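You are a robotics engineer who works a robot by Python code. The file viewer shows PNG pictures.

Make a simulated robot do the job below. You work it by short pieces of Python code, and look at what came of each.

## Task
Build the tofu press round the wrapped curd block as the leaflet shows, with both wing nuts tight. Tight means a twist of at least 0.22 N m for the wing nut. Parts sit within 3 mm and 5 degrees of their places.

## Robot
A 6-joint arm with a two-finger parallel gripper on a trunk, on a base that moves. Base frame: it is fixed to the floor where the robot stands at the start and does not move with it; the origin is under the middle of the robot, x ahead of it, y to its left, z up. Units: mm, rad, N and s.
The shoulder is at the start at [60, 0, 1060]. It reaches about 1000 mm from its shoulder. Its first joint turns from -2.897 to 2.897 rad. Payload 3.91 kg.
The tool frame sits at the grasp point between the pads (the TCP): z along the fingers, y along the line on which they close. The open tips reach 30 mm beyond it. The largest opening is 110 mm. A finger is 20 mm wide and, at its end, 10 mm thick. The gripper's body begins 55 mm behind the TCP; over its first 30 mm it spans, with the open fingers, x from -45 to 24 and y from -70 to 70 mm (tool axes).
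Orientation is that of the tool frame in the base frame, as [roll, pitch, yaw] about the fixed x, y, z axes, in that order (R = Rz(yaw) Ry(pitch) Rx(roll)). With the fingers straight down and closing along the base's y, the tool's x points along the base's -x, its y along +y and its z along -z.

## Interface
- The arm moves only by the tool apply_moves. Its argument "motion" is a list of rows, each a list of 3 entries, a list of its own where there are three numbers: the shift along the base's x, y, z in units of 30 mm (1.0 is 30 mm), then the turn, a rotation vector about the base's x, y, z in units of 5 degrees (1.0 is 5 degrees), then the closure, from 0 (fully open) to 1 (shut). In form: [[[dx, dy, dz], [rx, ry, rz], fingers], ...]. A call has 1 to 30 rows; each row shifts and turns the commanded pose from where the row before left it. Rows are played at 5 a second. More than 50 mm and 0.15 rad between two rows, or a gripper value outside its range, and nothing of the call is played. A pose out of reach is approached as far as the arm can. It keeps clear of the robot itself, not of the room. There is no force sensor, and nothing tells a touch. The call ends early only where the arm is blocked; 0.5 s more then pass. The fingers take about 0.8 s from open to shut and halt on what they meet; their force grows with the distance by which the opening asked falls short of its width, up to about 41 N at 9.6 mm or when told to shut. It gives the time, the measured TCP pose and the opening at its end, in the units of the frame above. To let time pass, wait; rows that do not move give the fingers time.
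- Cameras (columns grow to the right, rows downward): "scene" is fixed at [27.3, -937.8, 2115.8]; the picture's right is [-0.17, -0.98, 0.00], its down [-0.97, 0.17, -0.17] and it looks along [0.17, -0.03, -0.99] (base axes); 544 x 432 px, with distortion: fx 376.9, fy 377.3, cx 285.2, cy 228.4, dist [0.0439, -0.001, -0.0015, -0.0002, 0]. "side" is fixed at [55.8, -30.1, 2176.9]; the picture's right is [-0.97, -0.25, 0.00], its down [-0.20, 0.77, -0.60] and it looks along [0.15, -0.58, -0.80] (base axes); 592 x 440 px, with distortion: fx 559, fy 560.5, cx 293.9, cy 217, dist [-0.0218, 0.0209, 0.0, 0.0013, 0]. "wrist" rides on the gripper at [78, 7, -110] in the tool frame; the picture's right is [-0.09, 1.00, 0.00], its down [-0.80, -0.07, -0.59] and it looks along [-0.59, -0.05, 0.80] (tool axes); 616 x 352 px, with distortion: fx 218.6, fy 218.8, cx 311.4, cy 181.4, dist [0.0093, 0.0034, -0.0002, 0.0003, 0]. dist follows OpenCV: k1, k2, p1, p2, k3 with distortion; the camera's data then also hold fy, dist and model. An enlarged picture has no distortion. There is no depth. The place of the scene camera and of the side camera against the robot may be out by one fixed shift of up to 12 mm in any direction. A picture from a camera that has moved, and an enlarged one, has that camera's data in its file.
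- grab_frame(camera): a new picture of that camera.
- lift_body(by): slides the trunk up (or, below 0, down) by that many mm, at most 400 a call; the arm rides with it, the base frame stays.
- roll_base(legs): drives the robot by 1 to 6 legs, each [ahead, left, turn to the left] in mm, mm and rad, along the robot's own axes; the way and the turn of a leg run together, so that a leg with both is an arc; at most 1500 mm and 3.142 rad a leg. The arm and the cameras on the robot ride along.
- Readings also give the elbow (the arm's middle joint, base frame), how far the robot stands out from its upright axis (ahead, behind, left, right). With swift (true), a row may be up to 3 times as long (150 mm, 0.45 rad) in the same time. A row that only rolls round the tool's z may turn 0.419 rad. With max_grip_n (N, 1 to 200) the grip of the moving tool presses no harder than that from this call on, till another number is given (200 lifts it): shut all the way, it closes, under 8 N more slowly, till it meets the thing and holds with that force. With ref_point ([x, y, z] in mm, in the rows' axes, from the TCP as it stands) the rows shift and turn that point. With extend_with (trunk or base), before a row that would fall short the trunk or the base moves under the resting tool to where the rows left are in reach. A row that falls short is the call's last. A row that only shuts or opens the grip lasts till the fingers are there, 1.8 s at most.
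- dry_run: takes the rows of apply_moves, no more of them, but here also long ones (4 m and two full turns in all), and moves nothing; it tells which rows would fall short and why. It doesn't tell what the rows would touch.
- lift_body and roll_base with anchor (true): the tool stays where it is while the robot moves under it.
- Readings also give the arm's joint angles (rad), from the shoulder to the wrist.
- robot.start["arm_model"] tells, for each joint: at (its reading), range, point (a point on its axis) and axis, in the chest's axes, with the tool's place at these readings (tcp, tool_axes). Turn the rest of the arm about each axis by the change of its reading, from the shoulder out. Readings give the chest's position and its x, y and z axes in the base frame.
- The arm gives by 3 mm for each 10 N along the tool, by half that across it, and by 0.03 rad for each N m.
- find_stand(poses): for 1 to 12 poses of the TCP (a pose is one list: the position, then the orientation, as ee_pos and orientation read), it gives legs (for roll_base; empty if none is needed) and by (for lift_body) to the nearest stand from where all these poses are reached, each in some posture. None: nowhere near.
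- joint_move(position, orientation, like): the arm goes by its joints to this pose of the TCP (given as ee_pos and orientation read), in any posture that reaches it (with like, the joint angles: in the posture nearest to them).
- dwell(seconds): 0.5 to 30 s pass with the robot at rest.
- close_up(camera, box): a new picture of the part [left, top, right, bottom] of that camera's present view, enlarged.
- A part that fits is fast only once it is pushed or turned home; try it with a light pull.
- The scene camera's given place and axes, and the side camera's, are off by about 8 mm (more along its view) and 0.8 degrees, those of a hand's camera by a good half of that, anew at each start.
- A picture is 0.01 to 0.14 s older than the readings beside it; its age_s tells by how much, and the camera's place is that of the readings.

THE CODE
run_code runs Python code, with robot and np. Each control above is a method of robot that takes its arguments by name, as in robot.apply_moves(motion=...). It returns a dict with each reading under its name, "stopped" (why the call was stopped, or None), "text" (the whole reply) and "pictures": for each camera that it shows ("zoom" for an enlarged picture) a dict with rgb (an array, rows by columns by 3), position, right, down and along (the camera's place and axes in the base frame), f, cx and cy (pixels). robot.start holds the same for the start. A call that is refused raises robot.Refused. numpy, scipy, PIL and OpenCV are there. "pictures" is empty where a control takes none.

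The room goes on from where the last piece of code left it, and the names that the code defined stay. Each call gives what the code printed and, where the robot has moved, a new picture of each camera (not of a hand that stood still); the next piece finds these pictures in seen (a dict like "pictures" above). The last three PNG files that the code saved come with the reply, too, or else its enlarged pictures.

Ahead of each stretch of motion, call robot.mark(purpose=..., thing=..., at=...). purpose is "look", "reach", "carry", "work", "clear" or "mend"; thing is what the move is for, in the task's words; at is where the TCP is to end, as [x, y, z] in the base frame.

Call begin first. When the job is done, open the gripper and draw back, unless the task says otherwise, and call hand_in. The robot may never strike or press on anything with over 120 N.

Request:
begin()

```text
The code runs in /workdir/runs/start0.
clock: 0.0
ee_pos: [336.2, -280.9, 1082.4]
orientation: [-3.141, 0.001, 3.141]
finger_gap: 110.1
joint angles: [0.625, 0.307, 0.0, 1.695, 0.0, 1.14, -0.625]
elbow: [129.0, -45.2, 1484.6]
trunk travel left (down, up): [-475.0, 65.0]
robot x, y, heading: [-0.9, -1.8, 0.002]
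stands out: [431.0, 280.0, 280.0, 351.0]
chest position: [-0.4, -1.3, 1060.1]
chest axes: [[1.0, 0.0, -0.0003], [0.0, 1.0, 0.0007], [0.0003, -0.0007, 1.0]]
at 0 s; pictures: scene, wrist, side
```

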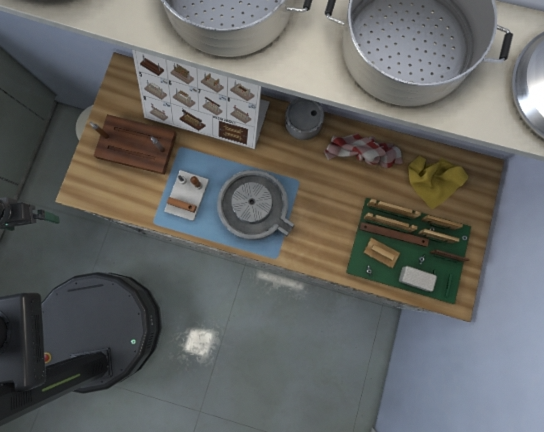

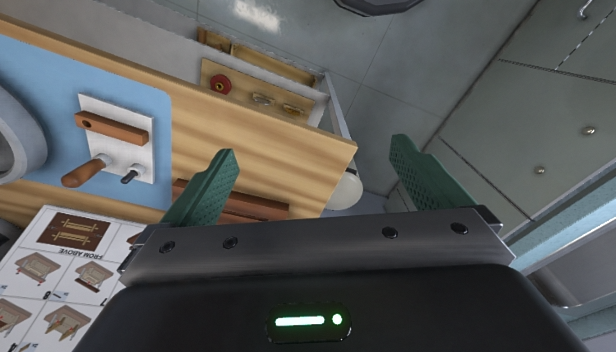

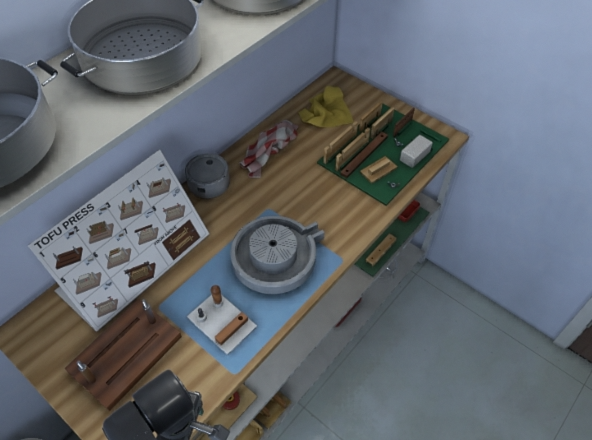

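```python
import os, json
from PIL import Image
print(os.getcwd())
print({k:(v if k!='pictures' else None) for k,v in robot.start.items()})
def sv(p,name):
    Image.fromarray(np.asarray(p['rgb']).astype(np.uint8)).save(name)
Z={}
def cu(cam,box,name):
    r=robot.close_up(camera=cam,box=box)
    p=r['pictures']['zoom']; Z[name]=p
    sv(p,name+'.png')
    print(name,p['rgb'].shape,{k:v for k,v in p.items() if k!='rgb'})
    return p
cu('side',[20,140,220,340],'leaf_side')
cu('scene',[125,40,275,160],'leaf_scene')
cu('scene',[335,185,485,315],'mat_scene')
```

```text
/workdir/runs/start0
{'stopped': None, 'text': 'clock: 0.0\nee_pos: [336.2, -280.9, 1082.4]\norientation: [-3.141, 0.001, 3.141]\nfinger_gap: 110.1\njoint angles: [0.625, 0.307, 0.0, 1.695, 0.0, 1.14, -0.625]\nelbow: [129.0, -45.2, 1484.6]\ntrunk travel left (down, up): [-475.0, 65.0]\nrobot x, y, heading: [-0.9, -1.8, 0.002]\nstands out: [431.0, 280.0, 280.0, 351.0]\nchest position: [-0.4, -1.3, 1060.1]\nchest axes: [[1.0, 0.0, -0.0003], [0.0, 1.0, 0.0007], [0.0003, -0.0007, 1.0]]', 'clock': 0.0, 'ee_pos': [336.2, -280.9, 1082.4], 'orientation': [-3.141, 0.001, 3.141], 'finger_gap': 110.1, 'joint angles': [0.625, 0.307, 0.0, 1.695, 0.0, 1.14, -0.625], 'elbow': [129.0, -45.2, 1484.6], 'trunk travel left (down, up)': [-475.0, 65.0], 'robot x, y, heading': [-0.9, -1.8, 0.002], 'stands out': [431.0, 280.0, 280.0, 351.0], 'chest position': [-0.4, -1.3, 1060.1], 'chest axes': [[1.0, 0.0, -0.0003], [0.0, 1.0, 0.0007], [0.0003, -0.0007, 1.0]], 'pictures': None, 'arm_model': {'at': [0.62553, 0.30665, 0.0, 1.69541, 0.0, 1.13953, -0.62553], 'range': [[-2.86234, 2.86234], [-1.46608, 2.05949], [0.0, 0.0], [0.03491, 2.6529], [-2.86234, 2.86234], [-2.00713, 2.00713], [-3.00197, 3.00197]], 'point': [[59.7, 0.7, -179.9], [59.6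, 0.8, 0.1], [91.2, -21.9, 123.1], [126.1, -47.0, 425.2], [194.0, -96.1, 331.7], [336.2, -279.2, 229.6], [336.2, -279.2, 159.6]], 'axis': [[0.0003, -0.0007, -1.0], [0.5855, 0.8106, -0.0004], [0.0, 0.0, 0.0], [0.5855, 0.8106, -0.0004], [0.7365, -0.5322, -0.4174], [0.5855, 0.8107, -0.0005], [0.0002, -0.0008, -1.0]], 'slides': [False, False, False, False, False, False, False], 'tcp': [336.3, -279.3, 24.6], 'tool_axes': [[-1.0, 0.0, -0.0002], [0.0, 1.0, -0.0008], [0.0002, -0.0008, -1.0]]}}
leaf_side (444, 592, 3) {'position': array([  55.8,  -30.1, 2176.9]), 'right': array([-0.9675, -0.253 ,  0.    ]), 'down': array([-0.2017,  0.7712, -0.6038]), 'along': array([ 0.1528, -0.5842, -0.7971]), 'f': 1237.2, 'cx': 669.3, 'cy': 170.9, 'age_s': 0.092}
leaf_scene (435, 544, 3) {'position': array([  27.3, -937.8, 2115.8]), 'right': array([-0.1735, -0.9848,  0.    ]), 'down': array([-0.9708,  0.171 , -0.168 ]), 'along': array([ 0.1654, -0.0291, -0.9858]), 'f': 1380.1, 'cx': 580.8, 'cy': 681.3, 'age_s': 0.062}
mat_scene (435, 544, 3) {'position': array([  27.3, -937.8, 2115.8]), 'right': array([-0.1735, -0.9848,  0.    ]), 'down': array([-0.9708,  0.171 , -0.168 ]), 'along': array([ 0.1654, -0.0291, -0.9858]), 'f': 1265.8, 'cx': -143.2, 'cy': 145.2, 'age_s': 0.062}
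at 0 s; pictures: leaf_side.png, leaf_scene.png, mat_scene.png
```

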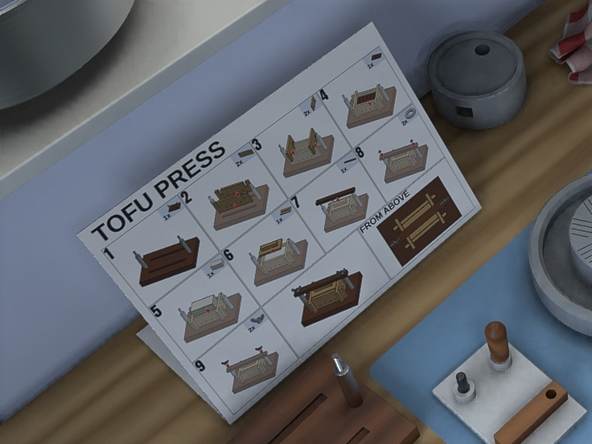

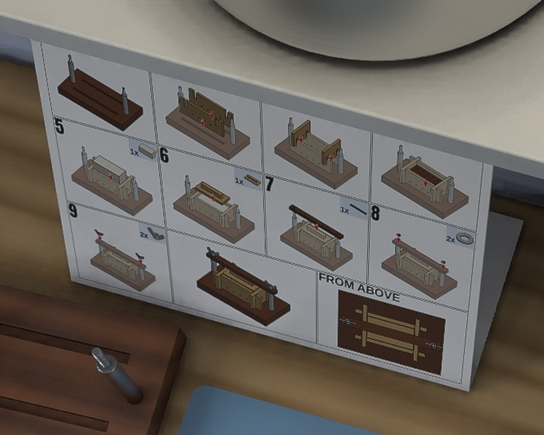

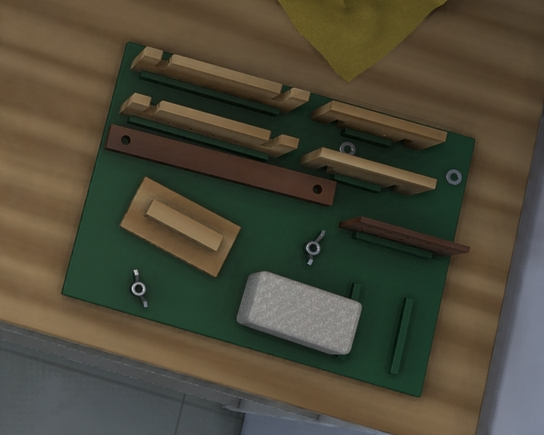

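```python
cu('side',[35,200,135,300],'l1')
cu('side',[80,160,180,260],'l2')
cu('side',[110,190,210,290],'l3')
```

```text
l1 (444, 592, 3) {'position': array([  55.8,  -30.1, 2176.9]), 'right': array([-0.9675, -0.253 ,  0.    ]), 'down': array([-0.2017,  0.7712, -0.6038]), 'along': array([ 0.1528, -0.5842, -0.7971]), 'f': 2475.5, 'cx': 1225.4, 'cy': 75.3, 'age_s': 0.092}
l2 (444, 592, 3) {'position': array([  55.8,  -30.1, 2176.9]), 'right': array([-0.9675, -0.253 ,  0.    ]), 'down': array([-0.2017,  0.7712, -0.6038]), 'along': array([ 0.1528, -0.5842, -0.7971]), 'f': 2479.6, 'cx': 1025.4, 'cy': 252.9, 'age_s': 0.092}
l3 (444, 592, 3) {'position': array([  55.8,  -30.1, 2176.9]), 'right': array([-0.9675, -0.253 ,  0.    ]), 'down': array([-0.2017,  0.7712, -0.6038]), 'along': array([ 0.1528, -0.5842, -0.7971]), 'f': 2479.6, 'cx': 891.5, 'cy': 119.8, 'age_s': 0.092}
at 0 s; pictures: l1.png, l2.png, l3.png
```

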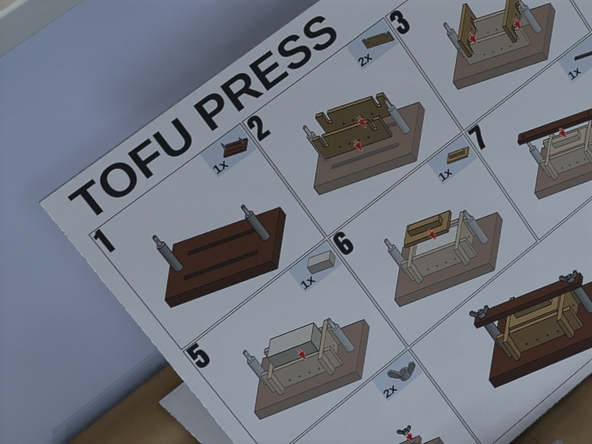

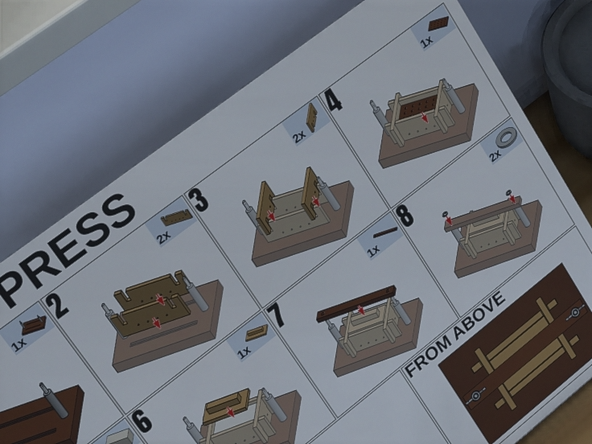

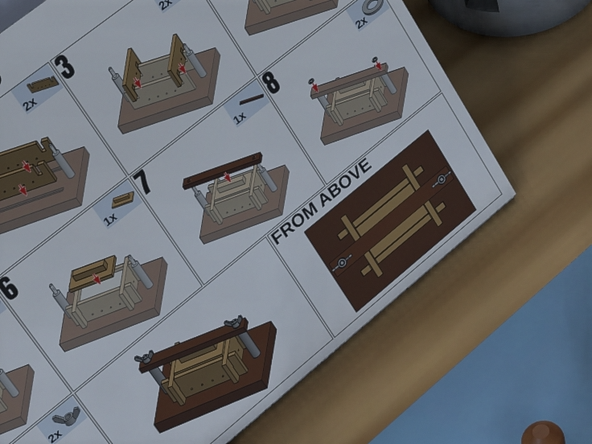

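```python
cu('scene',[130,45,210,105],'l4')
cu('scene',[190,60,270,120],'l5')
cu('scene',[175,95,265,155],'l6')
```

```text
l4 (435, 544, 3) {'position': array([  27.3, -937.8, 2115.8]), 'right': array([-0.1735, -0.9848,  0.    ]), 'down': array([-0.9708,  0.171 , -0.168 ]), 'along': array([ 0.1654, -0.0291, -0.9858]), 'f': 2595.7, 'cx': 1054.9, 'cy': 1258.3, 'age_s': 0.062}
l5 (435, 544, 3) {'position': array([  27.3, -937.8, 2115.8]), 'right': array([-0.1735, -0.9848,  0.    ]), 'down': array([-0.9708,  0.171 , -0.168 ]), 'along': array([ 0.1654, -0.0291, -0.9858]), 'f': 2579.5, 'cx': 646.7, 'cy': 1154.7, 'age_s': 0.062}
l6 (435, 544, 3) {'position': array([  27.3, -937.8, 2115.8]), 'right': array([-0.1735, -0.9848,  0.    ]), 'down': array([-0.9708,  0.171 , -0.168 ]), 'along': array([ 0.1654, -0.0291, -0.9858]), 'f': 2291.6, 'cx': 665.8, 'cy': 841.0, 'age_s': 0.062}
at 0 s; pictures: l4.png, l5.png, l6.png
```

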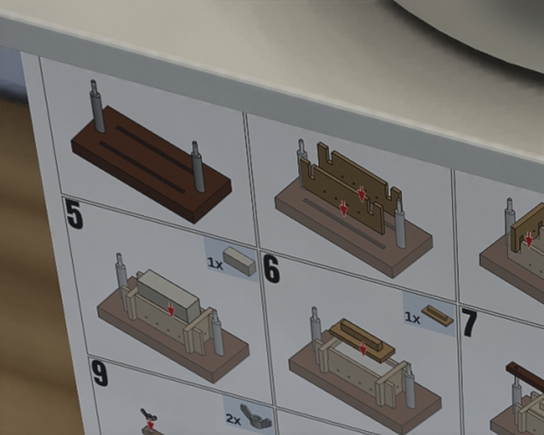

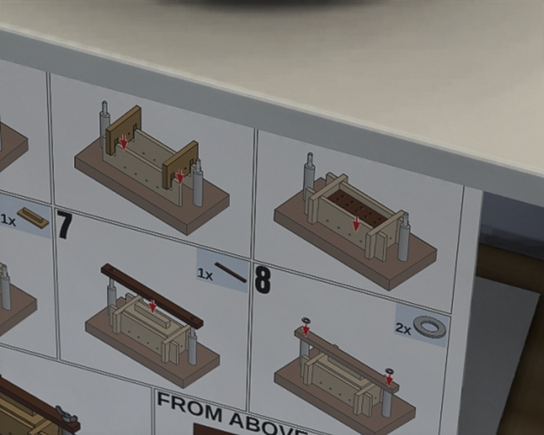

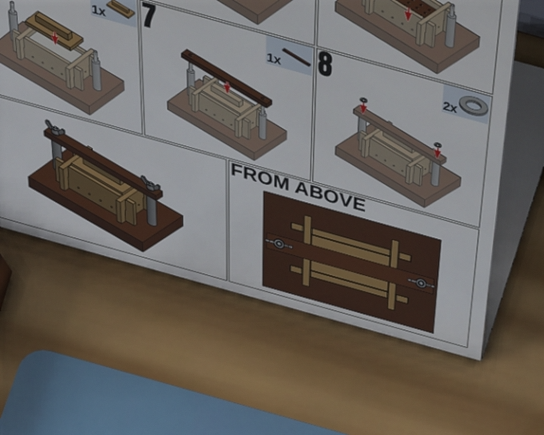

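```python
cu('scene',[82,105,182,185],'base_scene')
cu('side',[55,290,195,420],'base_side')
cu('side',[310,90,460,210],'mat_side')
```

```text
base_scene (435, 544, 3) {'position': array([  27.3, -937.8, 2115.8]), 'right': array([-0.1735, -0.9848,  0.    ]), 'down': array([-0.9708,  0.171 , -0.168 ]), 'along': array([ 0.1654, -0.0291, -0.9858]), 'f': 2063.6, 'cx': 1100.7, 'cy': 668.3, 'age_s': 0.062}
base_side (444, 592, 3) {'position': array([  55.8,  -30.1, 2176.9]), 'right': array([-0.9675, -0.253 ,  0.    ]), 'down': array([-0.2017,  0.7712, -0.6038]), 'along': array([ 0.1528, -0.5842, -0.7971]), 'f': 1898.3, 'cx': 872.6, 'cy': -247.6, 'age_s': 0.092}
mat_side (444, 592, 3) {'position': array([  55.8,  -30.1, 2176.9]), 'right': array([-0.9675, -0.253 ,  0.    ]), 'down': array([-0.2017,  0.7712, -0.6038]), 'along': array([ 0.1528, -0.5842, -0.7971]), 'f': 2070.0, 'cx': -41.9, 'cy': 469.8, 'age_s': 0.092}
at 0 s; pictures: base_scene.png, base_side.png, mat_side.png
```

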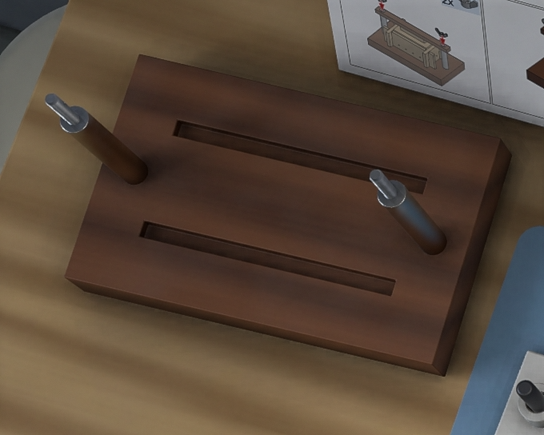

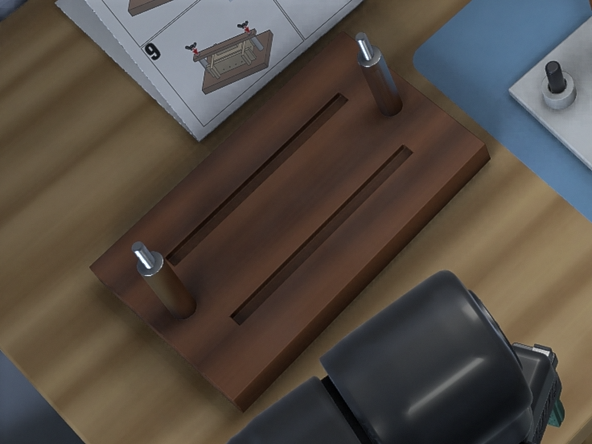

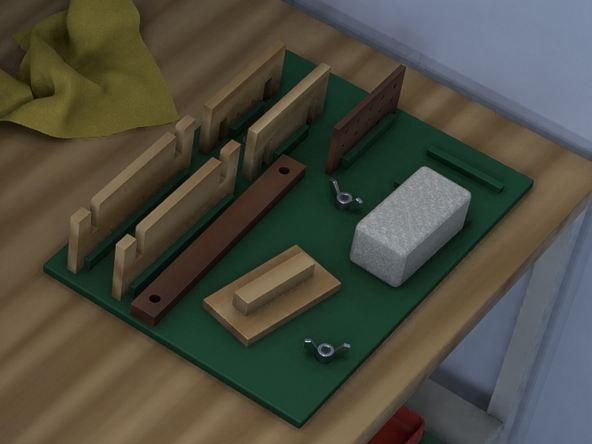

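```python
cu('side',[315,100,405,180],'m1')
cu('side',[355,100,453,174],'m2')
cu('side',[345,135,443,209],'m3')
```

```text
m1 (444, 592, 3) {'position': array([  55.8,  -30.1, 2176.9]), 'right': array([-0.9675, -0.253 ,  0.    ]), 'down': array([-0.2017,  0.7712, -0.6038]), 'along': array([ 0.1528, -0.5842, -0.7971]), 'f': 3103.9, 'cx': -71.4, 'cy': 648.8, 'age_s': 0.092}
m2 (444, 592, 3) {'position': array([  55.8,  -30.1, 2176.9]), 'right': array([-0.9675, -0.253 ,  0.    ]), 'down': array([-0.2017,  0.7712, -0.6038]), 'along': array([ 0.1528, -0.5842, -0.7971]), 'f': 3355.7, 'cx': -365.4, 'cy': 701.5, 'age_s': 0.092}
m3 (444, 592, 3) {'position': array([  55.8,  -30.1, 2176.9]), 'right': array([-0.9675, -0.253 ,  0.    ]), 'down': array([-0.2017,  0.7712, -0.6038]), 'along': array([ 0.1528, -0.5842, -0.7971]), 'f': 3359.4, 'cx': -306.2, 'cy': 491.8, 'age_s': 0.092}
at 0 s; pictures: m1.png, m2.png, m3.png
```

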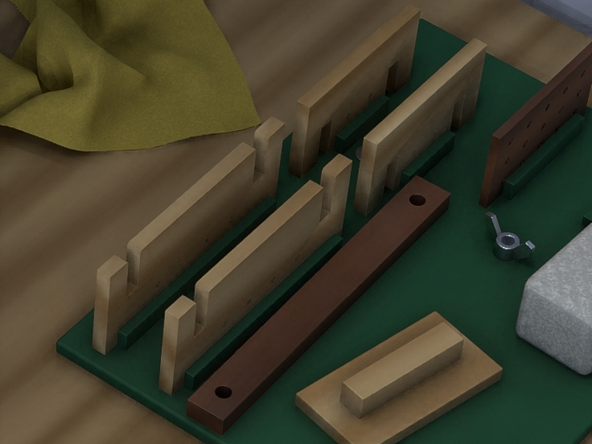

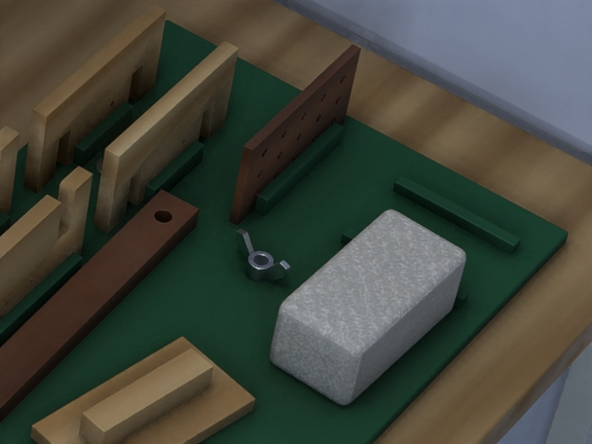

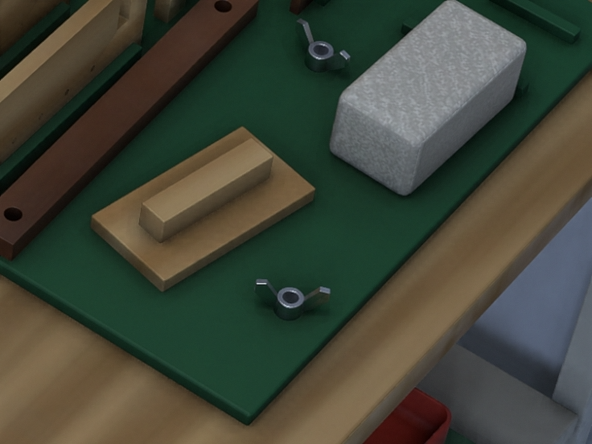

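```python
cu('scene',[350,190,440,262],'m4')
cu('scene',[395,205,485,277],'m5')
cu('scene',[350,232,450,312],'m6')
```

```text
m4 (435, 544, 3) {'position': array([  27.3, -937.8, 2115.8]), 'right': array([-0.1735, -0.9848,  0.    ]), 'down': array([-0.9708,  0.171 , -0.168 ]), 'along': array([ 0.1654, -0.0291, -0.9858]), 'f': 2284.2, 'cx': -389.9, 'cy': 232.0, 'age_s': 0.062}
m5 (435, 544, 3) {'position': array([  27.3, -937.8, 2115.8]), 'right': array([-0.1735, -0.9848,  0.    ]), 'down': array([-0.9708,  0.171 , -0.168 ]), 'along': array([ 0.1654, -0.0291, -0.9858]), 'f': 2289.5, 'cx': -660.2, 'cy': 140.8, 'age_s': 0.062}
m6 (435, 544, 3) {'position': array([  27.3, -937.8, 2115.8]), 'right': array([-0.1735, -0.9848,  0.    ]), 'down': array([-0.9708,  0.171 , -0.168 ]), 'along': array([ 0.1654, -0.0291, -0.9858]), 'f': 2057.2, 'cx': -350.7, 'cy': -19.9, 'age_s': 0.062}
at 0 s; pictures: m4.png, m5.png, m6.png
```

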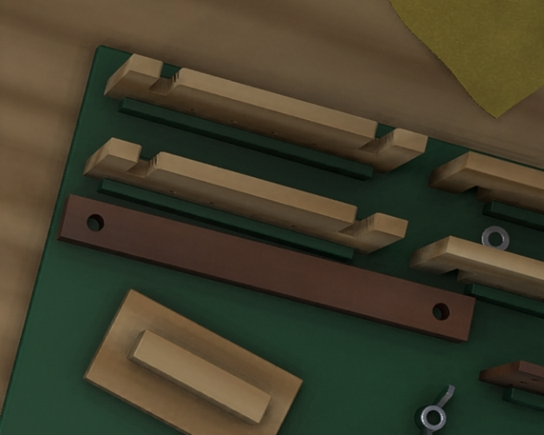

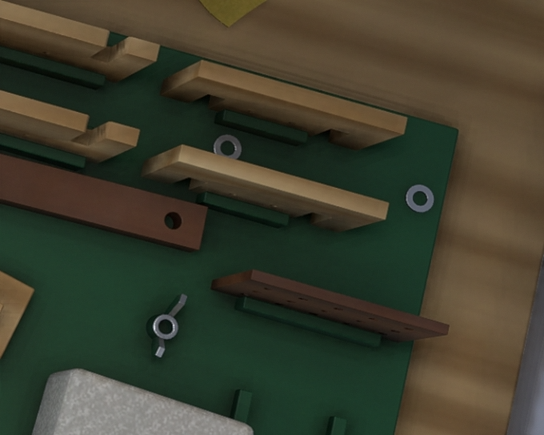

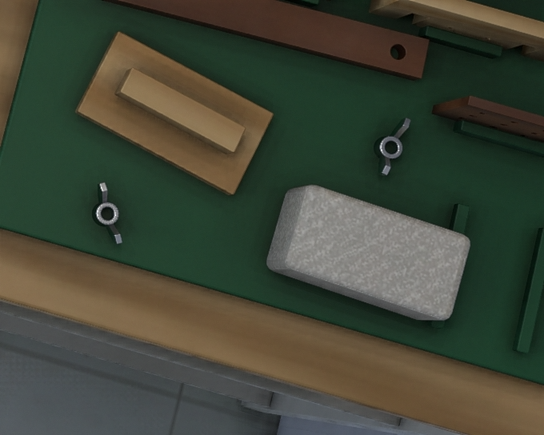

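```python
import cv2
def ray(p,u,v):
    d=np.array(p['right'])*(u-p['cx'])/p['f']+np.array(p['down'])*(v-p['cy'])/p['f']+np.array(p['along'])
    return np.array(p['position'],float),d/np.linalg.norm(d)
def tri(*obs):
    A=np.zeros((3,3));b=np.zeros(3);rs=[]
    for p,u,v in obs:
        if isinstance(p,str):p=Z[p]
        o,d=ray(p,u,v);M=np.eye(3)-np.outer(d,d);A+=M;b+=M@o;rs.append((o,M))
    X=np.linalg.solve(A,b)
    return X.round(1),[round(float(np.linalg.norm(M@(X-o))),1) for o,M in rs]
def onz(p,u,v,z):
    if isinstance(p,str):p=Z[p]
    o,d=ray(p,u,v);return (o+d*(z-o[2])/d[2]).round(1)
def proj(p,X):
    if isinstance(p,str):p=Z[p]
    d=np.array(X,float)-p['position'];w=d@np.array(p['along'])
    return np.array([p['cx']+p['f']*(d@np.array(p['right']))/w,p['cy']+p['f']*(d@np.array(p['down']))/w])
print('postL',tri(('base_scene',52,98),('base_side',138,247)))
print('postR',tri(('base_scene',376,175),('base_side',360,37)))
print('postL sh',tri(('base_scene',74,119),('base_side',150,263)))
print('postR sh',tri(('base_scene',393,195),('base_side',371,57)))
print('c far L',tri(('base_scene',139,55),('base_side',90,267)))
print('c near L',tri(('base_scene',66,276),('base_side',243,398)))
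print('c near R',tri(('base_scene',433,364),('base_side',486,145)))
print('c near R bot',tri(('base_scene',445,375),('base_side',490,159)))
print('groove near',tri(('base_scene',140,236),('base_side',239,325)),tri(('base_scene',392,296),('base_side',413,152)),tri(('base_scene',395,281),('base_side',404,145)))
print('groove far',tri(('base_scene',427,179),('base_side',340,93)))
print('bar holes',tri(('m4',95,222),('m1',223,392)),tri(('m4',441,311),('m1',417,200)))
print('nut1',tri(('m6',107,213),('m3',290,297)))
print('nut2',tri(('m6',391,147),('m3',320,49)))
print('mat corner',tri(('mat_scene',62,293),('mat_side',299,424)),tri(('mat_scene',421,396),('mat_side',533,181)))
print('lid',tri(('m6',119,32),('m3',91,218)),tri(('m6',77,110),('m3',162,280)),tri(('m6',233,194),('m3',314,189)),tri(('m6',274,114),('m3',244,127)))
print('floor top',tri(('m5',253,270),('m2',245,146)),tri(('m5',448,326),('m2',355,45)))
print('endwall near',tri(('m5',182,145),('m2',106,149)),tri(('m5',388,203),('m2',224,42)))
print('longwall near',tri(('m4',112,138),('m1',164,309)),tri(('m4',407,221),('m1',338,154)))
print(robot.start['pictures']['wrist'].keys())
for c in ['scene','side','wrist']: print({k:v for k,v in robot.start['pictures'][c].items() if k!='rgb'})
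```

```text
postL (array([ 680.4, -403.5,  931. ]), [4.5, 4.5])
postR (array([ 597.8, -592.5,  931.5]), [3.2, 3.2])
postL sh (array([ 680. , -403.2,  903.3]), [4.1, 4.1])
postR sh (array([ 596.7, -592.6,  901.4]), [4.0, 4.0])
c far L (array([ 762.7, -413.5,  819.9]), [4.4, 4.4])
c near L (array([ 611.2, -352.8,  822.9]), [7.6, 7.6])
c near R (array([ 514.8, -581. ,  818.1]), [4.6, 4.6])
c near R bot (array([ 515.7, -580.9,  792.5]), [4.5, 4.5])
groove near (array([ 635.8, -401.3,  818.9]), [4.3, 4.3]) (array([ 566. , -560.5,  819.6]), [3.8, 3.8]) (array([ 575.1, -563.9,  820.5]), [4.2, 4.2])
groove far (array([ 642.1, -592.9,  819.8]), [4.3, 4.3])
bar holes (array([  199.6, -1252.2,   818.7]), [2.5, 2.5]) (array([  114.8, -1435.8,   820.6]), [2.2, 2.2])
nut1 (array([   46. , -1233.7,   815.8]), [3.1, 3.1])
nut2 (array([   56.3, -1418.5,   818. ]), [2.3, 2.3])
mat corner (array([   55.4, -1158.2,   802. ]), [3.2, 3.2]) (array([ -109.9, -1496.1,   805.4]), [3.1, 3.1])
lid (array([  158.4, -1266.6,   811.3]), [2.4, 2.4]) (array([  113.4, -1228.7,   815.4]), [2.6, 2.6]) (array([   44.4, -1314.6,   815.1]), [2.6, 2.6]) (array([   89. , -1351.5,   814.6]), [3.0, 3.0])
floor top (array([   77.1, -1455.3,   866.1]), [2.2, 2.2]) (array([   28.5, -1551.8,   868.2]), [2.4, 2.4])
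endwall near (array([  151.8, -1433.1,   866.3]), [1.9, 1.9]) (array([  100.9, -1537.3,   866.5]), [1.6, 1.6])
longwall near (array([  238.5, -1258.7,   871.5]), [1.4, 1.4]) (array([  164.1, -1409.4,   871.7]), [1.5, 1.5])
dict_keys(['position', 'right', 'down', 'along', 'f', 'cx', 'cy', 'fy', 'dist', 'model', 'age_s', 'rgb'])
{'position': array([  27.3, -937.8, 2115.8]), 'right': array([-0.1735, -0.9848,  0.    ]), 'down': array([-0.9708,  0.171 , -0.168 ]), 'along': array([ 0.1654, -0.0291, -0.9858]), 'f': 376.9, 'cx': 285.2, 'cy': 228.4, 'fy': 377.3, 'dist': array([ 0.0439, -0.001 , -0.0015, -0.0002,  0.    ]), 'model': 'radial', 'age_s': 0.062}
{'position': array([  55.8,  -30.1, 2176.9]), 'right': array([-0.9675, -0.253 ,  0.    ]), 'down': array([-0.2017,  0.7712, -0.6038]), 'along': array([ 0.1528, -0.5842, -0.7971]), 'f': 559.0, 'cx': 293.9, 'cy': 217.0, 'fy': 560.5, 'dist': array([-0.0218,  0.0209,  0.    ,  0.0013,  0.    ]), 'model': 'radial', 'age_s': 0.092}
{'position': array([ 259.1, -274.2, 1194.8]), 'right': array([8.810e-02, 9.961e-01, 8.000e-04]), 'down': array([ 0.801 , -0.0713,  0.5944]), 'along': array([ 0.5921, -0.0518, -0.8042]), 'f': 218.6, 'cx': 311.4, 'cy': 181.4, 'fy': 218.8, 'dist': array([ 0.0093,  0.0034, -0.0002,  0.0003,  0.    ]), 'model': 'radial', 'age_s': 0.034}
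at 0 s; pictures: none, as the robot has not moved
```

```python
cu('scene',[0,0,544,432],'S0')
cu('side',[0,0,592,440],'D0')
cu('wrist',[0,0,616,352],'W0')
```

```text
S0 (435, 544, 3) {'position': array([  27.3, -937.8, 2115.8]), 'right': array([-0.1735, -0.9848,  0.    ]), 'down': array([-0.9708,  0.171 , -0.168 ]), 'along': array([ 0.1654, -0.0291, -0.9858]), 'f': 385.3, 'cx': 284.5, 'cy': 229.2, 'age_s': 0.062}
D0 (444, 592, 3) {'position': array([  55.8,  -30.1, 2176.9]), 'right': array([-0.9675, -0.253 ,  0.    ]), 'down': array([-0.2017,  0.7712, -0.6038]), 'along': array([ 0.1528, -0.5842, -0.7971]), 'f': 555.9, 'cx': 294.5, 'cy': 218.9, 'age_s': 0.092}
W0 (353, 616, 3) {'position': array([ 259.1, -274.2, 1194.8]), 'right': array([8.810e-02, 9.961e-01, 8.000e-04]), 'down': array([ 0.801 , -0.0713,  0.5944]), 'along': array([ 0.5921, -0.0518, -0.8042]), 'f': 221.0, 'cx': 311.4, 'cy': 181.7, 'age_s': 0.034}
at 0 s; pictures: S0.png, D0.png, W0.png
```

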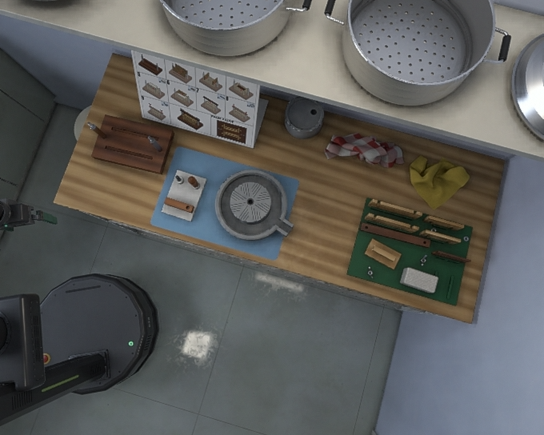

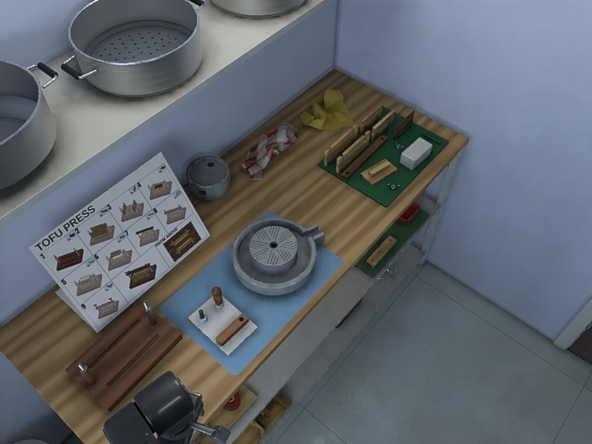

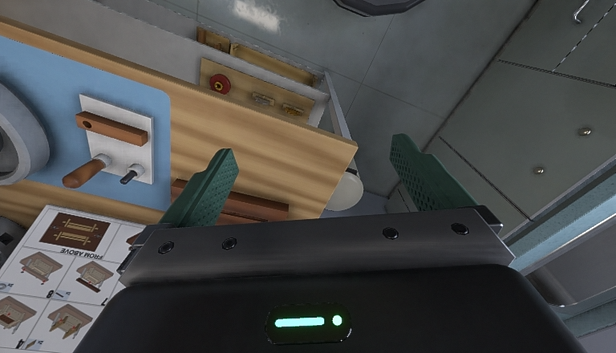

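```python
FL=onz('S0',54,202,796);FR=onz('S0',475,323,796);BL=onz('S0',111,53,796);BR=onz('S0',509,158,796)
print(FL,FR,BL,BR,tri(('S0',475,323),('D0',469,137)),tri(('S0',509,158),('D0',335,70)),tri(('S0',54,202),('W0',357,147)))
lv=(FL-FR);lv[2]=0;lv/=np.linalg.norm(lv);nv=np.array([lv[1],-lv[0],0]);print(lv,nv,np.arctan2(nv[1],nv[0]))
def T(X): X=np.array(X,float);return np.array([X@nv,X@lv,X[2]]).round(1)
for X in (FL,FR,BL,BR):print(T(X))
# shelf edge: intersect planes
def plane(p,a,b):
    o,d1=ray(Z[p],*a);_,d2=ray(Z[p],*b);n=np.cross(d1,d2);return n/np.linalg.norm(n),o
n1,o1=plane('S0',(0,19),(544,155));n2,o2=plane('D0',(0,219),(322,0))
for l in (-200,-700,-1300):
    print('shelf',T(np.linalg.solve(np.array([n1,n2,lv]),[n1@o1,n2@o2,l])))
print('mill top',T(tri(('S0',251,202),('D0',273,244))[0]))
print('handle top',T(tri(('S0',193,180),('D0',216,289))[0]))
print('leaflet bottom R',T(tri(('leaf_scene',470,390),('leaf_side',482,207))[0]))
print('leaflet bottom L',T(tri(('leaf_scene',71,281),('leaf_side',231,424))[0]))
print('leaflet 5',T(tri(('leaf_scene',59,127),('leaf_side',156,312))[0]))
print('wall floor',T(onz('D0',427,262,0)),T(onz('D0',555,342,0)))
for nme,X in dict(pl=[680.4,-403.5,931],pr=[597.8,-592.5,931],w2=onz('m5',419,198,804),w1=onz('m5',227,147,804)).items():print(nme,T(X))
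cu('side',[330,110,490,330],'leg')
cu('scene',[0,170,100,250],'grip_scene')
cu('side',[160,380,240,440],'grip_side')
```

```text
[ 485.  -195.2  796. ] [ -174.2 -1547.6   796. ] [1025.5 -449.7  796. ] [  364.2 -1814.9   796. ] (array([ -177.9, -1549.4,   792.3]), [3.2, 3.2]) (array([  366.4, -1836.8,   760.5]), [6.6, 6.6]) (array([ 480.4, -198.2,  795. ]), [5.2, 5.2])
[0.43815123 0.89890127 0.        ] [ 0.89890127 -0.43815123  0.        ] -0.45354093767173675
[521.5  37.  796. ]
[  521.5 -1467.5   796. ]
[1118.9   45.1  796. ]
[ 1122.6 -1471.8   796. ]
shelf [ 790.9 -200.  1447.9]
shelf [ 805.6 -700.  1434.9]
shelf [  823.3 -1300.   1419.3]
mill top [ 694.2 -642.   877. ]
handle top [ 713.  -434.1  876. ]
leaflet bottom R [ 903.  -581.4  796. ]
leaflet bottom L [ 902.3 -157.   795.6]
leaflet 5 [ 990.6 -171.2  944.6]
wall floor [  507.6 -1464.      0. ] [ -117.3 -1474.8     0. ]
pl [788.4 -64.6 931. ]
pr [ 797.  -270.7  931. ]
w2 [  790.1 -1379.    804. ]
w1 [  788.8 -1265.9   804. ]
leg (444, 592, 3) {'position': array([  55.8,  -30.1, 2176.9]), 'right': array([-0.9675, -0.253 ,  0.    ]), 'down': array([-0.2017,  0.7712, -0.6038]), 'along': array([ 0.1528, -0.5842, -0.7971]), 'f': 1129.0, 'cx': 61.1, 'cy': 215.9, 'age_s': 0.092}
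grip_scene (435, 544, 3) {'position': array([  27.3, -937.8, 2115.8]), 'right': array([-0.1735, -0.9848,  0.    ]), 'down': array([-0.9708,  0.171 , -0.168 ]), 'along': array([ 0.1654, -0.0291, -0.9858]), 'f': 2076.6, 'cx': 1543.2, 'cy': 316.9, 'age_s': 0.062}
grip_side (444, 592, 3) {'position': array([  55.8,  -30.1, 2176.9]), 'right': array([-0.9675, -0.253 ,  0.    ]), 'down': array([-0.2017,  0.7712, -0.6038]), 'along': array([ 0.1528, -0.5842, -0.7971]), 'f': 4103.5, 'cx': 988.4, 'cy': -1195.8, 'age_s': 0.092}
at 0 s; pictures: leg.png, grip_scene.png, grip_side.png
```

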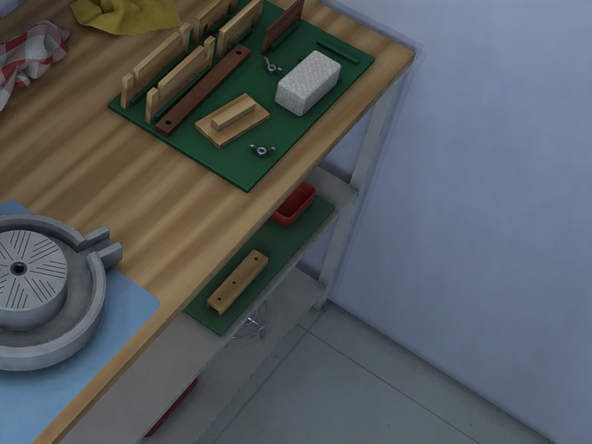

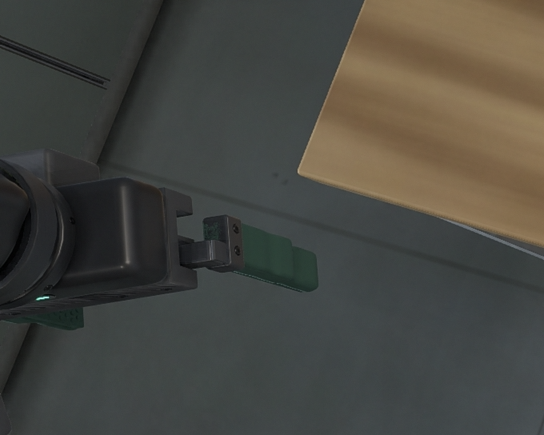

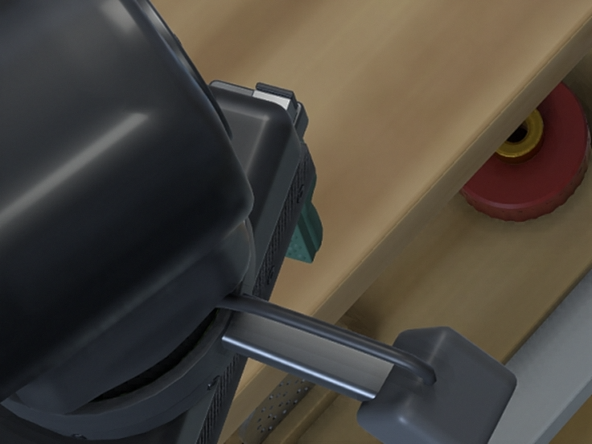

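```python
import time, pickle
from scipy.spatial.transform import Rotation as Rot
SIZE={'scene':(544,432),'side':(592,440),'wrist':(616,352)}
CAM0={c:{k:v for k,v in robot.start['pictures'][c].items() if k!='rgb'} for c in SIZE}
LAST={k:v for k,v in robot.start.items() if k not in('pictures','arm_model')}
def mosaic(cam,box,name,zoom=6.0,save=True):
    W,H=SIZE[cam];tw,th=W/zoom,H/zoom
    l,t,r,b=box
    nx=max(1,int(np.ceil((r-l-tw)/(tw*0.85)))+1);ny=max(1,int(np.ceil((b-t-th)/(th*0.85)))+1)
    xs=np.linspace(l,r-tw,nx) if nx>1 else [np.clip((l+r-tw)/2,0,W-tw)]
    ys=np.linspace(t,b-th,ny) if ny>1 else [np.clip((t+b-th)/2,0,H-th)]
    tiles=[]
    for y in ys:
        for x in xs:
            tiles.append(robot.close_up(camera=cam,box=[float(x),float(y),float(min(W,x+tw)),float(min(H,y+th))])['pictures']['zoom'])
    f=CAM0[cam]['f']*zoom
    x0=min((0-p['cx'])/p['f'] for p in tiles);x1=max((p['rgb'].shape[1]-1-p['cx'])/p['f'] for p in tiles)
    y0=min((0-p['cy'])/p['f'] for p in tiles);y1=max((p['rgb'].shape[0]-1-p['cy'])/p['f'] for p in tiles)
    w=int((x1-x0)*f)+1;h=int((y1-y0)*f)+1;cx=-x0*f;cy=-y0*f
    acc=np.zeros((h,w,3),np.float32);ws=np.zeros((h,w),np.float32)
    for p in tiles:
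        s=f/p['f'];M=np.array([[s,0,cx-s*p['cx']],[0,s,cy-s*p['cy']]])
        hh,ww=p['rgb'].shape[:2]
        wt=np.outer(np.minimum(np.minimum(np.arange(hh),np.arange(hh)[::-1])+0.01,40),np.minimum(np.minimum(np.arange(ww),np.arange(ww)[::-1])+0.01,40)).astype(np.float32)
        im=cv2.warpAffine(p['rgb'].astype(np.float32),M,(w,h),flags=cv2.INTER_CUBIC,borderMode=cv2.BORDER_REPLICATE)
        wt=cv2.warpAffine(wt,M,(w,h))
        acc+=im*wt[...,None];ws+=wt
    out=np.clip(acc/np.maximum(ws,1e-6)[...,None],0,255).astype(np.uint8)
    p={k:tiles[0][k] for k in('position','right','down','along')};p.update(rgb=out,f=f,cx=cx,cy=cy,cam=cam,state={k:LAST.get(k) for k in('ee_pos','orientation','finger_gap','clock','robot x, y, heading')})
    Z[name]=p
    if save: sv(p,name+'.png')
    print(name,out.shape,len(tiles),'tiles')
    return p
for k,p in Z.items():
    p['cam']='scene' if abs(p['position'][1]+937.8)<1 else 'side' if abs(p['position'][2]-2176.9)<1 else 'wrist'
t0=time.time()
mosaic('scene',[82,105,182,180],'sB0')
mosaic('side',[60,293,190,415],'dB0')
mosaic('wrist',[150,110,510,260],'w0',zoom=4)
mosaic('scene',[342,190,480,308],'sM0')
mosaic('side',[312,96,454,210],'dM0')
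print(time.time()-t0)
```

```text
sB0 (447, 590, 3) 4 tiles
dB0 (742, 788, 3) 4 tiles
w0 (599, 1431, 3) 6 tiles
sM0 (706, 817, 3) 4 tiles
dM0 (688, 853, 3) 4 tiles
22.124712467193604
at 0 s; pictures: w0.png, sM0.png, dM0.png
```

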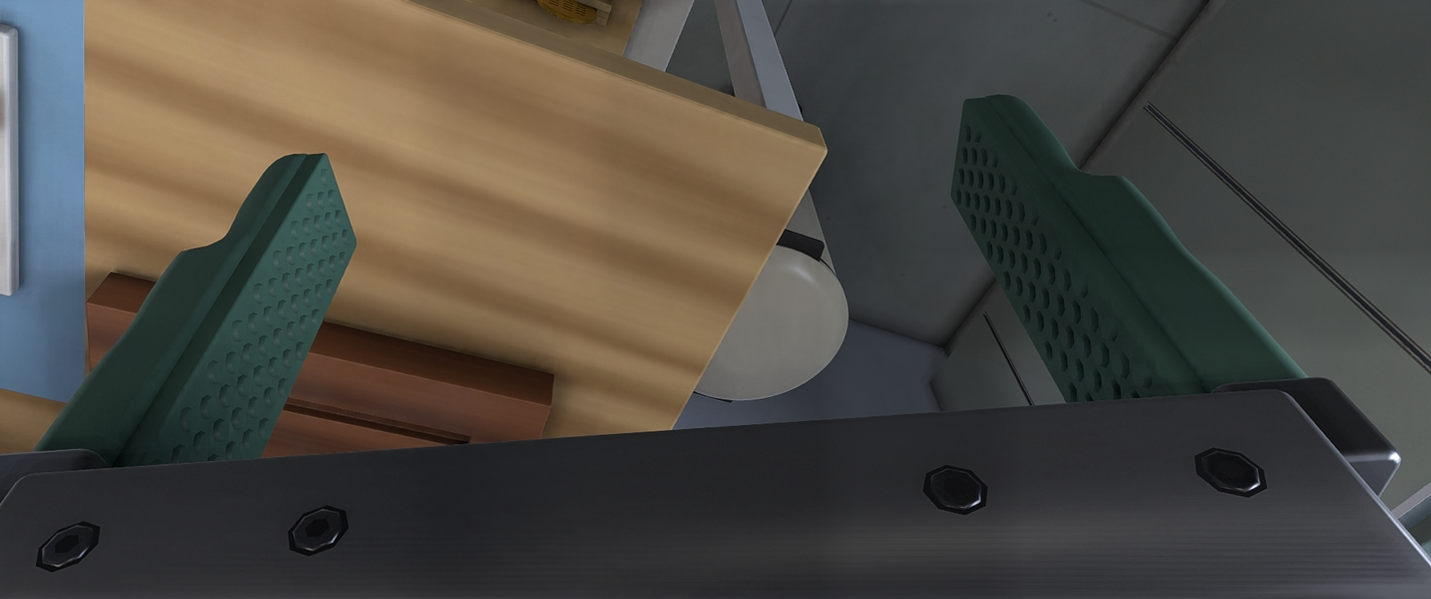

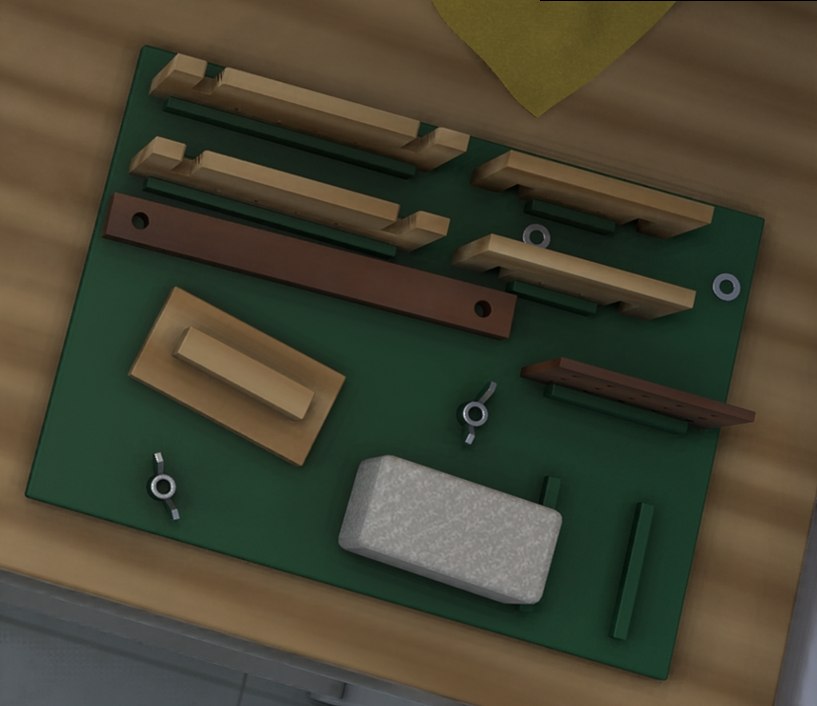

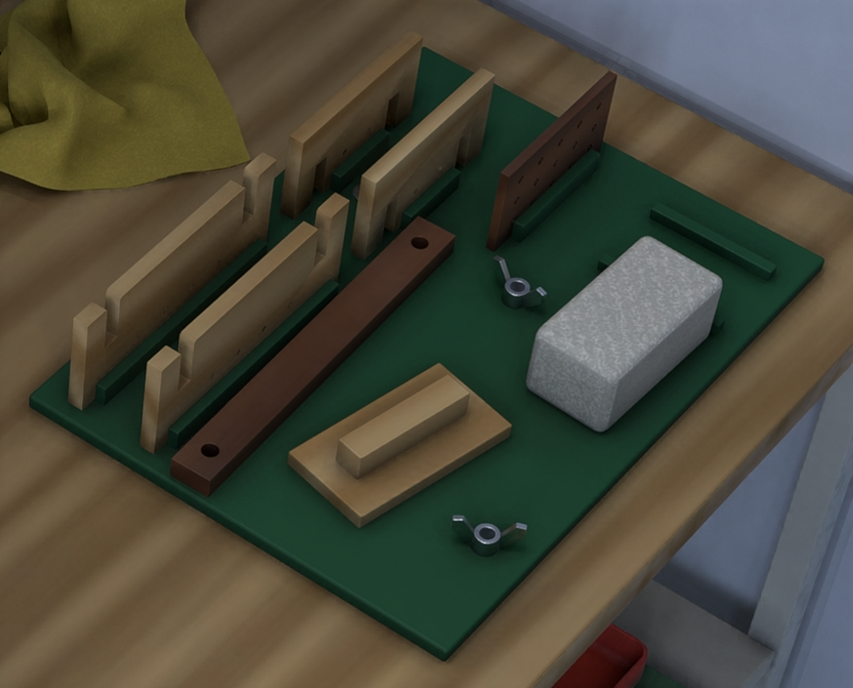

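```python
def B(n,l,z): return nv*n+lv*l+np.array([0,0,z])
HEAD=float(np.arctan2(nv[1],nv[0]))
LOG=[]
def upd(r):
    global LAST
    LAST={k:v for k,v in r.items() if k not in('pictures',)}
    LOG.append(LAST)
    return r
def show(r=None):
    r=r or LAST
    print('t',r['clock'],'ee',r['ee_pos'],'T',T(r['ee_pos']),'ori',r['orientation'],'gap',r['finger_gap'],'q',r['joint angles'],'base',r['robot x, y, heading'],'chestz',r['chest position'][2],'stopped',r['stopped'])
def drive(n,l,head=None):
    head=HEAD if head is None else head
    x,y,h=LAST['robot x, y, heading'];d=B(n,l,0)[:2]-[x,y];th=head-h
    c,s=np.cos(h),np.sin(h);d=np.array([c*d[0]+s*d[1],-s*d[0]+c*d[1]])
    if abs(th)>1e-3:
        V=np.array([[np.sin(th),-(1-np.cos(th))],[1-np.cos(th),np.sin(th)]])/th;d=np.linalg.solve(V,d)
    print('leg',d,th)
    r=upd(robot.roll_base(legs=[[float(d[0]),float(d[1]),float(th)]]));show();b=r['robot x, y, heading'];print('base T',T([b[0],b[1],0]))
    return r
Rt0=Rot.from_euler('xyz',[np.pi,0,np.pi]).as_matrix()
tcp0=np.array([259.1,-274.2,1194.8])-Rt0@np.array([78,7,-110.])
for X in ([10,-55,30],[-10,-55,30],[10,55,30],[-10,55,30]): print(X,proj('w0',tcp0+Rt0@np.array(X)))
LWfar=tri(('sM0',324,92),('dM0',175,236))[0];print(LWfar,T(LWfar))
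robot.mark(purpose='reach',thing='long wall',at=[float(LWfar[0]),float(LWfar[1]),880.])
r=drive(90,-290)
print(r['text'])
```

```text
[10, -55, 30] [329.46856639 149.03946328]
[-10, -55, 30] [360.72597726 242.08048014]
[10, 55, 30] [954.7822614   98.26562627]
[-10, 55, 30] [941.48618949 198.28177785]
[  245.4 -1357.7   868.9] [  815.5 -1112.9   868.9]
leg [  22.86311457 -303.4940988 ] -0.45554093767173676
t 2.4 ee [132.8, -697.8, 1083.7] T [ 425.1 -569.1 1083.7] ori [3.14, 0.0, 2.686] gap 110.1 q [0.627, 0.307, 0.0, 1.695, 0.0, 1.141, -0.627] base [-47.8, -296.1, -0.457] chestz 1059.8 stopped None
base T [  86.8 -287.1    0. ]
clock: 2.4
ee_pos: [132.8, -697.8, 1083.7]
orientation: [3.14, 0.0, 2.686]
finger_gap: 110.1
joint angles: [0.627, 0.307, 0.0, 1.695, 0.0, 1.141, -0.627]
elbow: [45.4, -397.5, 1484.7]
trunk travel left (down, up): [-475.0, 65.0]
robot x, y, heading: [-47.8, -296.1, -0.457]
stands out: [431.0, 280.0, 280.0, 352.0]
chest position: [-45.6, -297.8, 1059.8]
chest axes: [[0.8983, -0.4394, -0.0004], [0.4394, 0.8983, 0.0009], [-0.0001, -0.001, 1.0]]
at 2 s; pictures: scene, wrist, side
```

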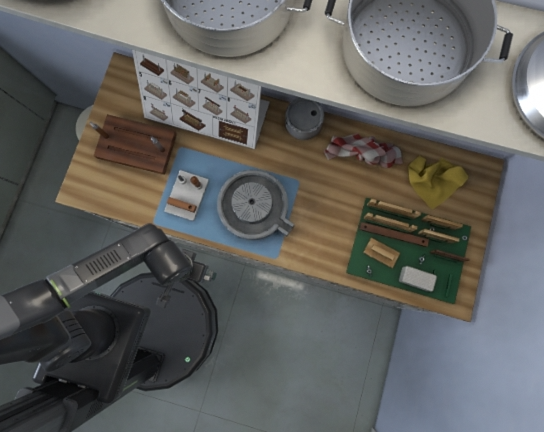

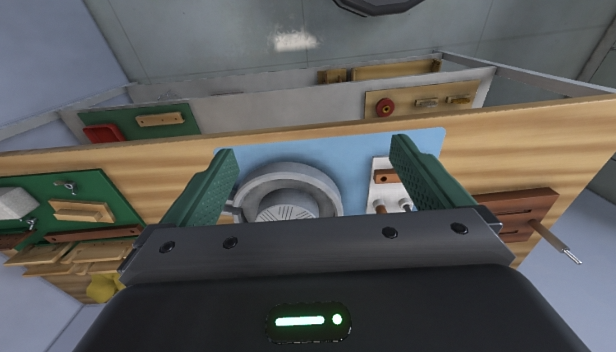

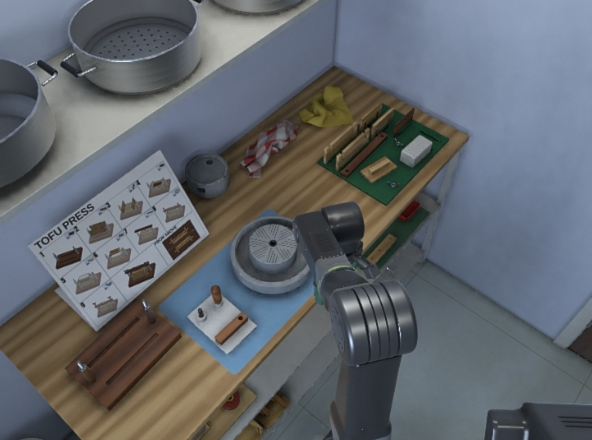

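```python
def campose(p):
    return np.array(p['position'],float),np.array([p['right'],p['down'],p['along']]).T
pw=seen['wrist'];print({k:v for k,v in pw.items() if k!='rgb'})
c0,C0=campose(CAM0['wrist']);c1,C1=campose(pw)
Rm=Rt0.T@C0;print(Rm.round(4))
R1=C1@Rm.T;print(Rot.from_matrix(R1).as_euler('xyz'),c1-R1@np.array([78,7,-110.]),LAST['ee_pos'])
mosaic('wrist',[0,130,160,300],'w1a',zoom=5)
mosaic('wrist',[410,80,616,280],'w1b',zoom=5)
```

```text
{'position': array([  67.3, -657.8, 1195. ]), 'right': array([0.5174, 0.8558, 0.0031]), 'down': array([ 0.6882, -0.4183,  0.5928]), 'along': array([ 0.5087, -0.3047, -0.8053]), 'f': 218.6, 'cx': 311.4, 'cy': 181.4, 'fy': 218.8, 'dist': array([ 0.0093,  0.0034, -0.0002,  0.0003,  0.    ]), 'model': 'radial', 'age_s': 0.05}
[[-8.810e-02 -8.010e-01 -5.921e-01]
 [ 9.961e-01 -7.130e-02 -5.180e-02]
 [-8.000e-04 -5.944e-01  8.042e-01]]
[ 3.13910120e+00 -1.66904472e-03  2.68600262e+00] [ 134.22460764 -698.09191383 1084.85033957] [132.8, -697.8, 1083.7]
w1a (843, 786, 3) 6 tiles
w1b (994, 1007, 3) 8 tiles
at 2 s; pictures: w1a.png, w1b.png
```

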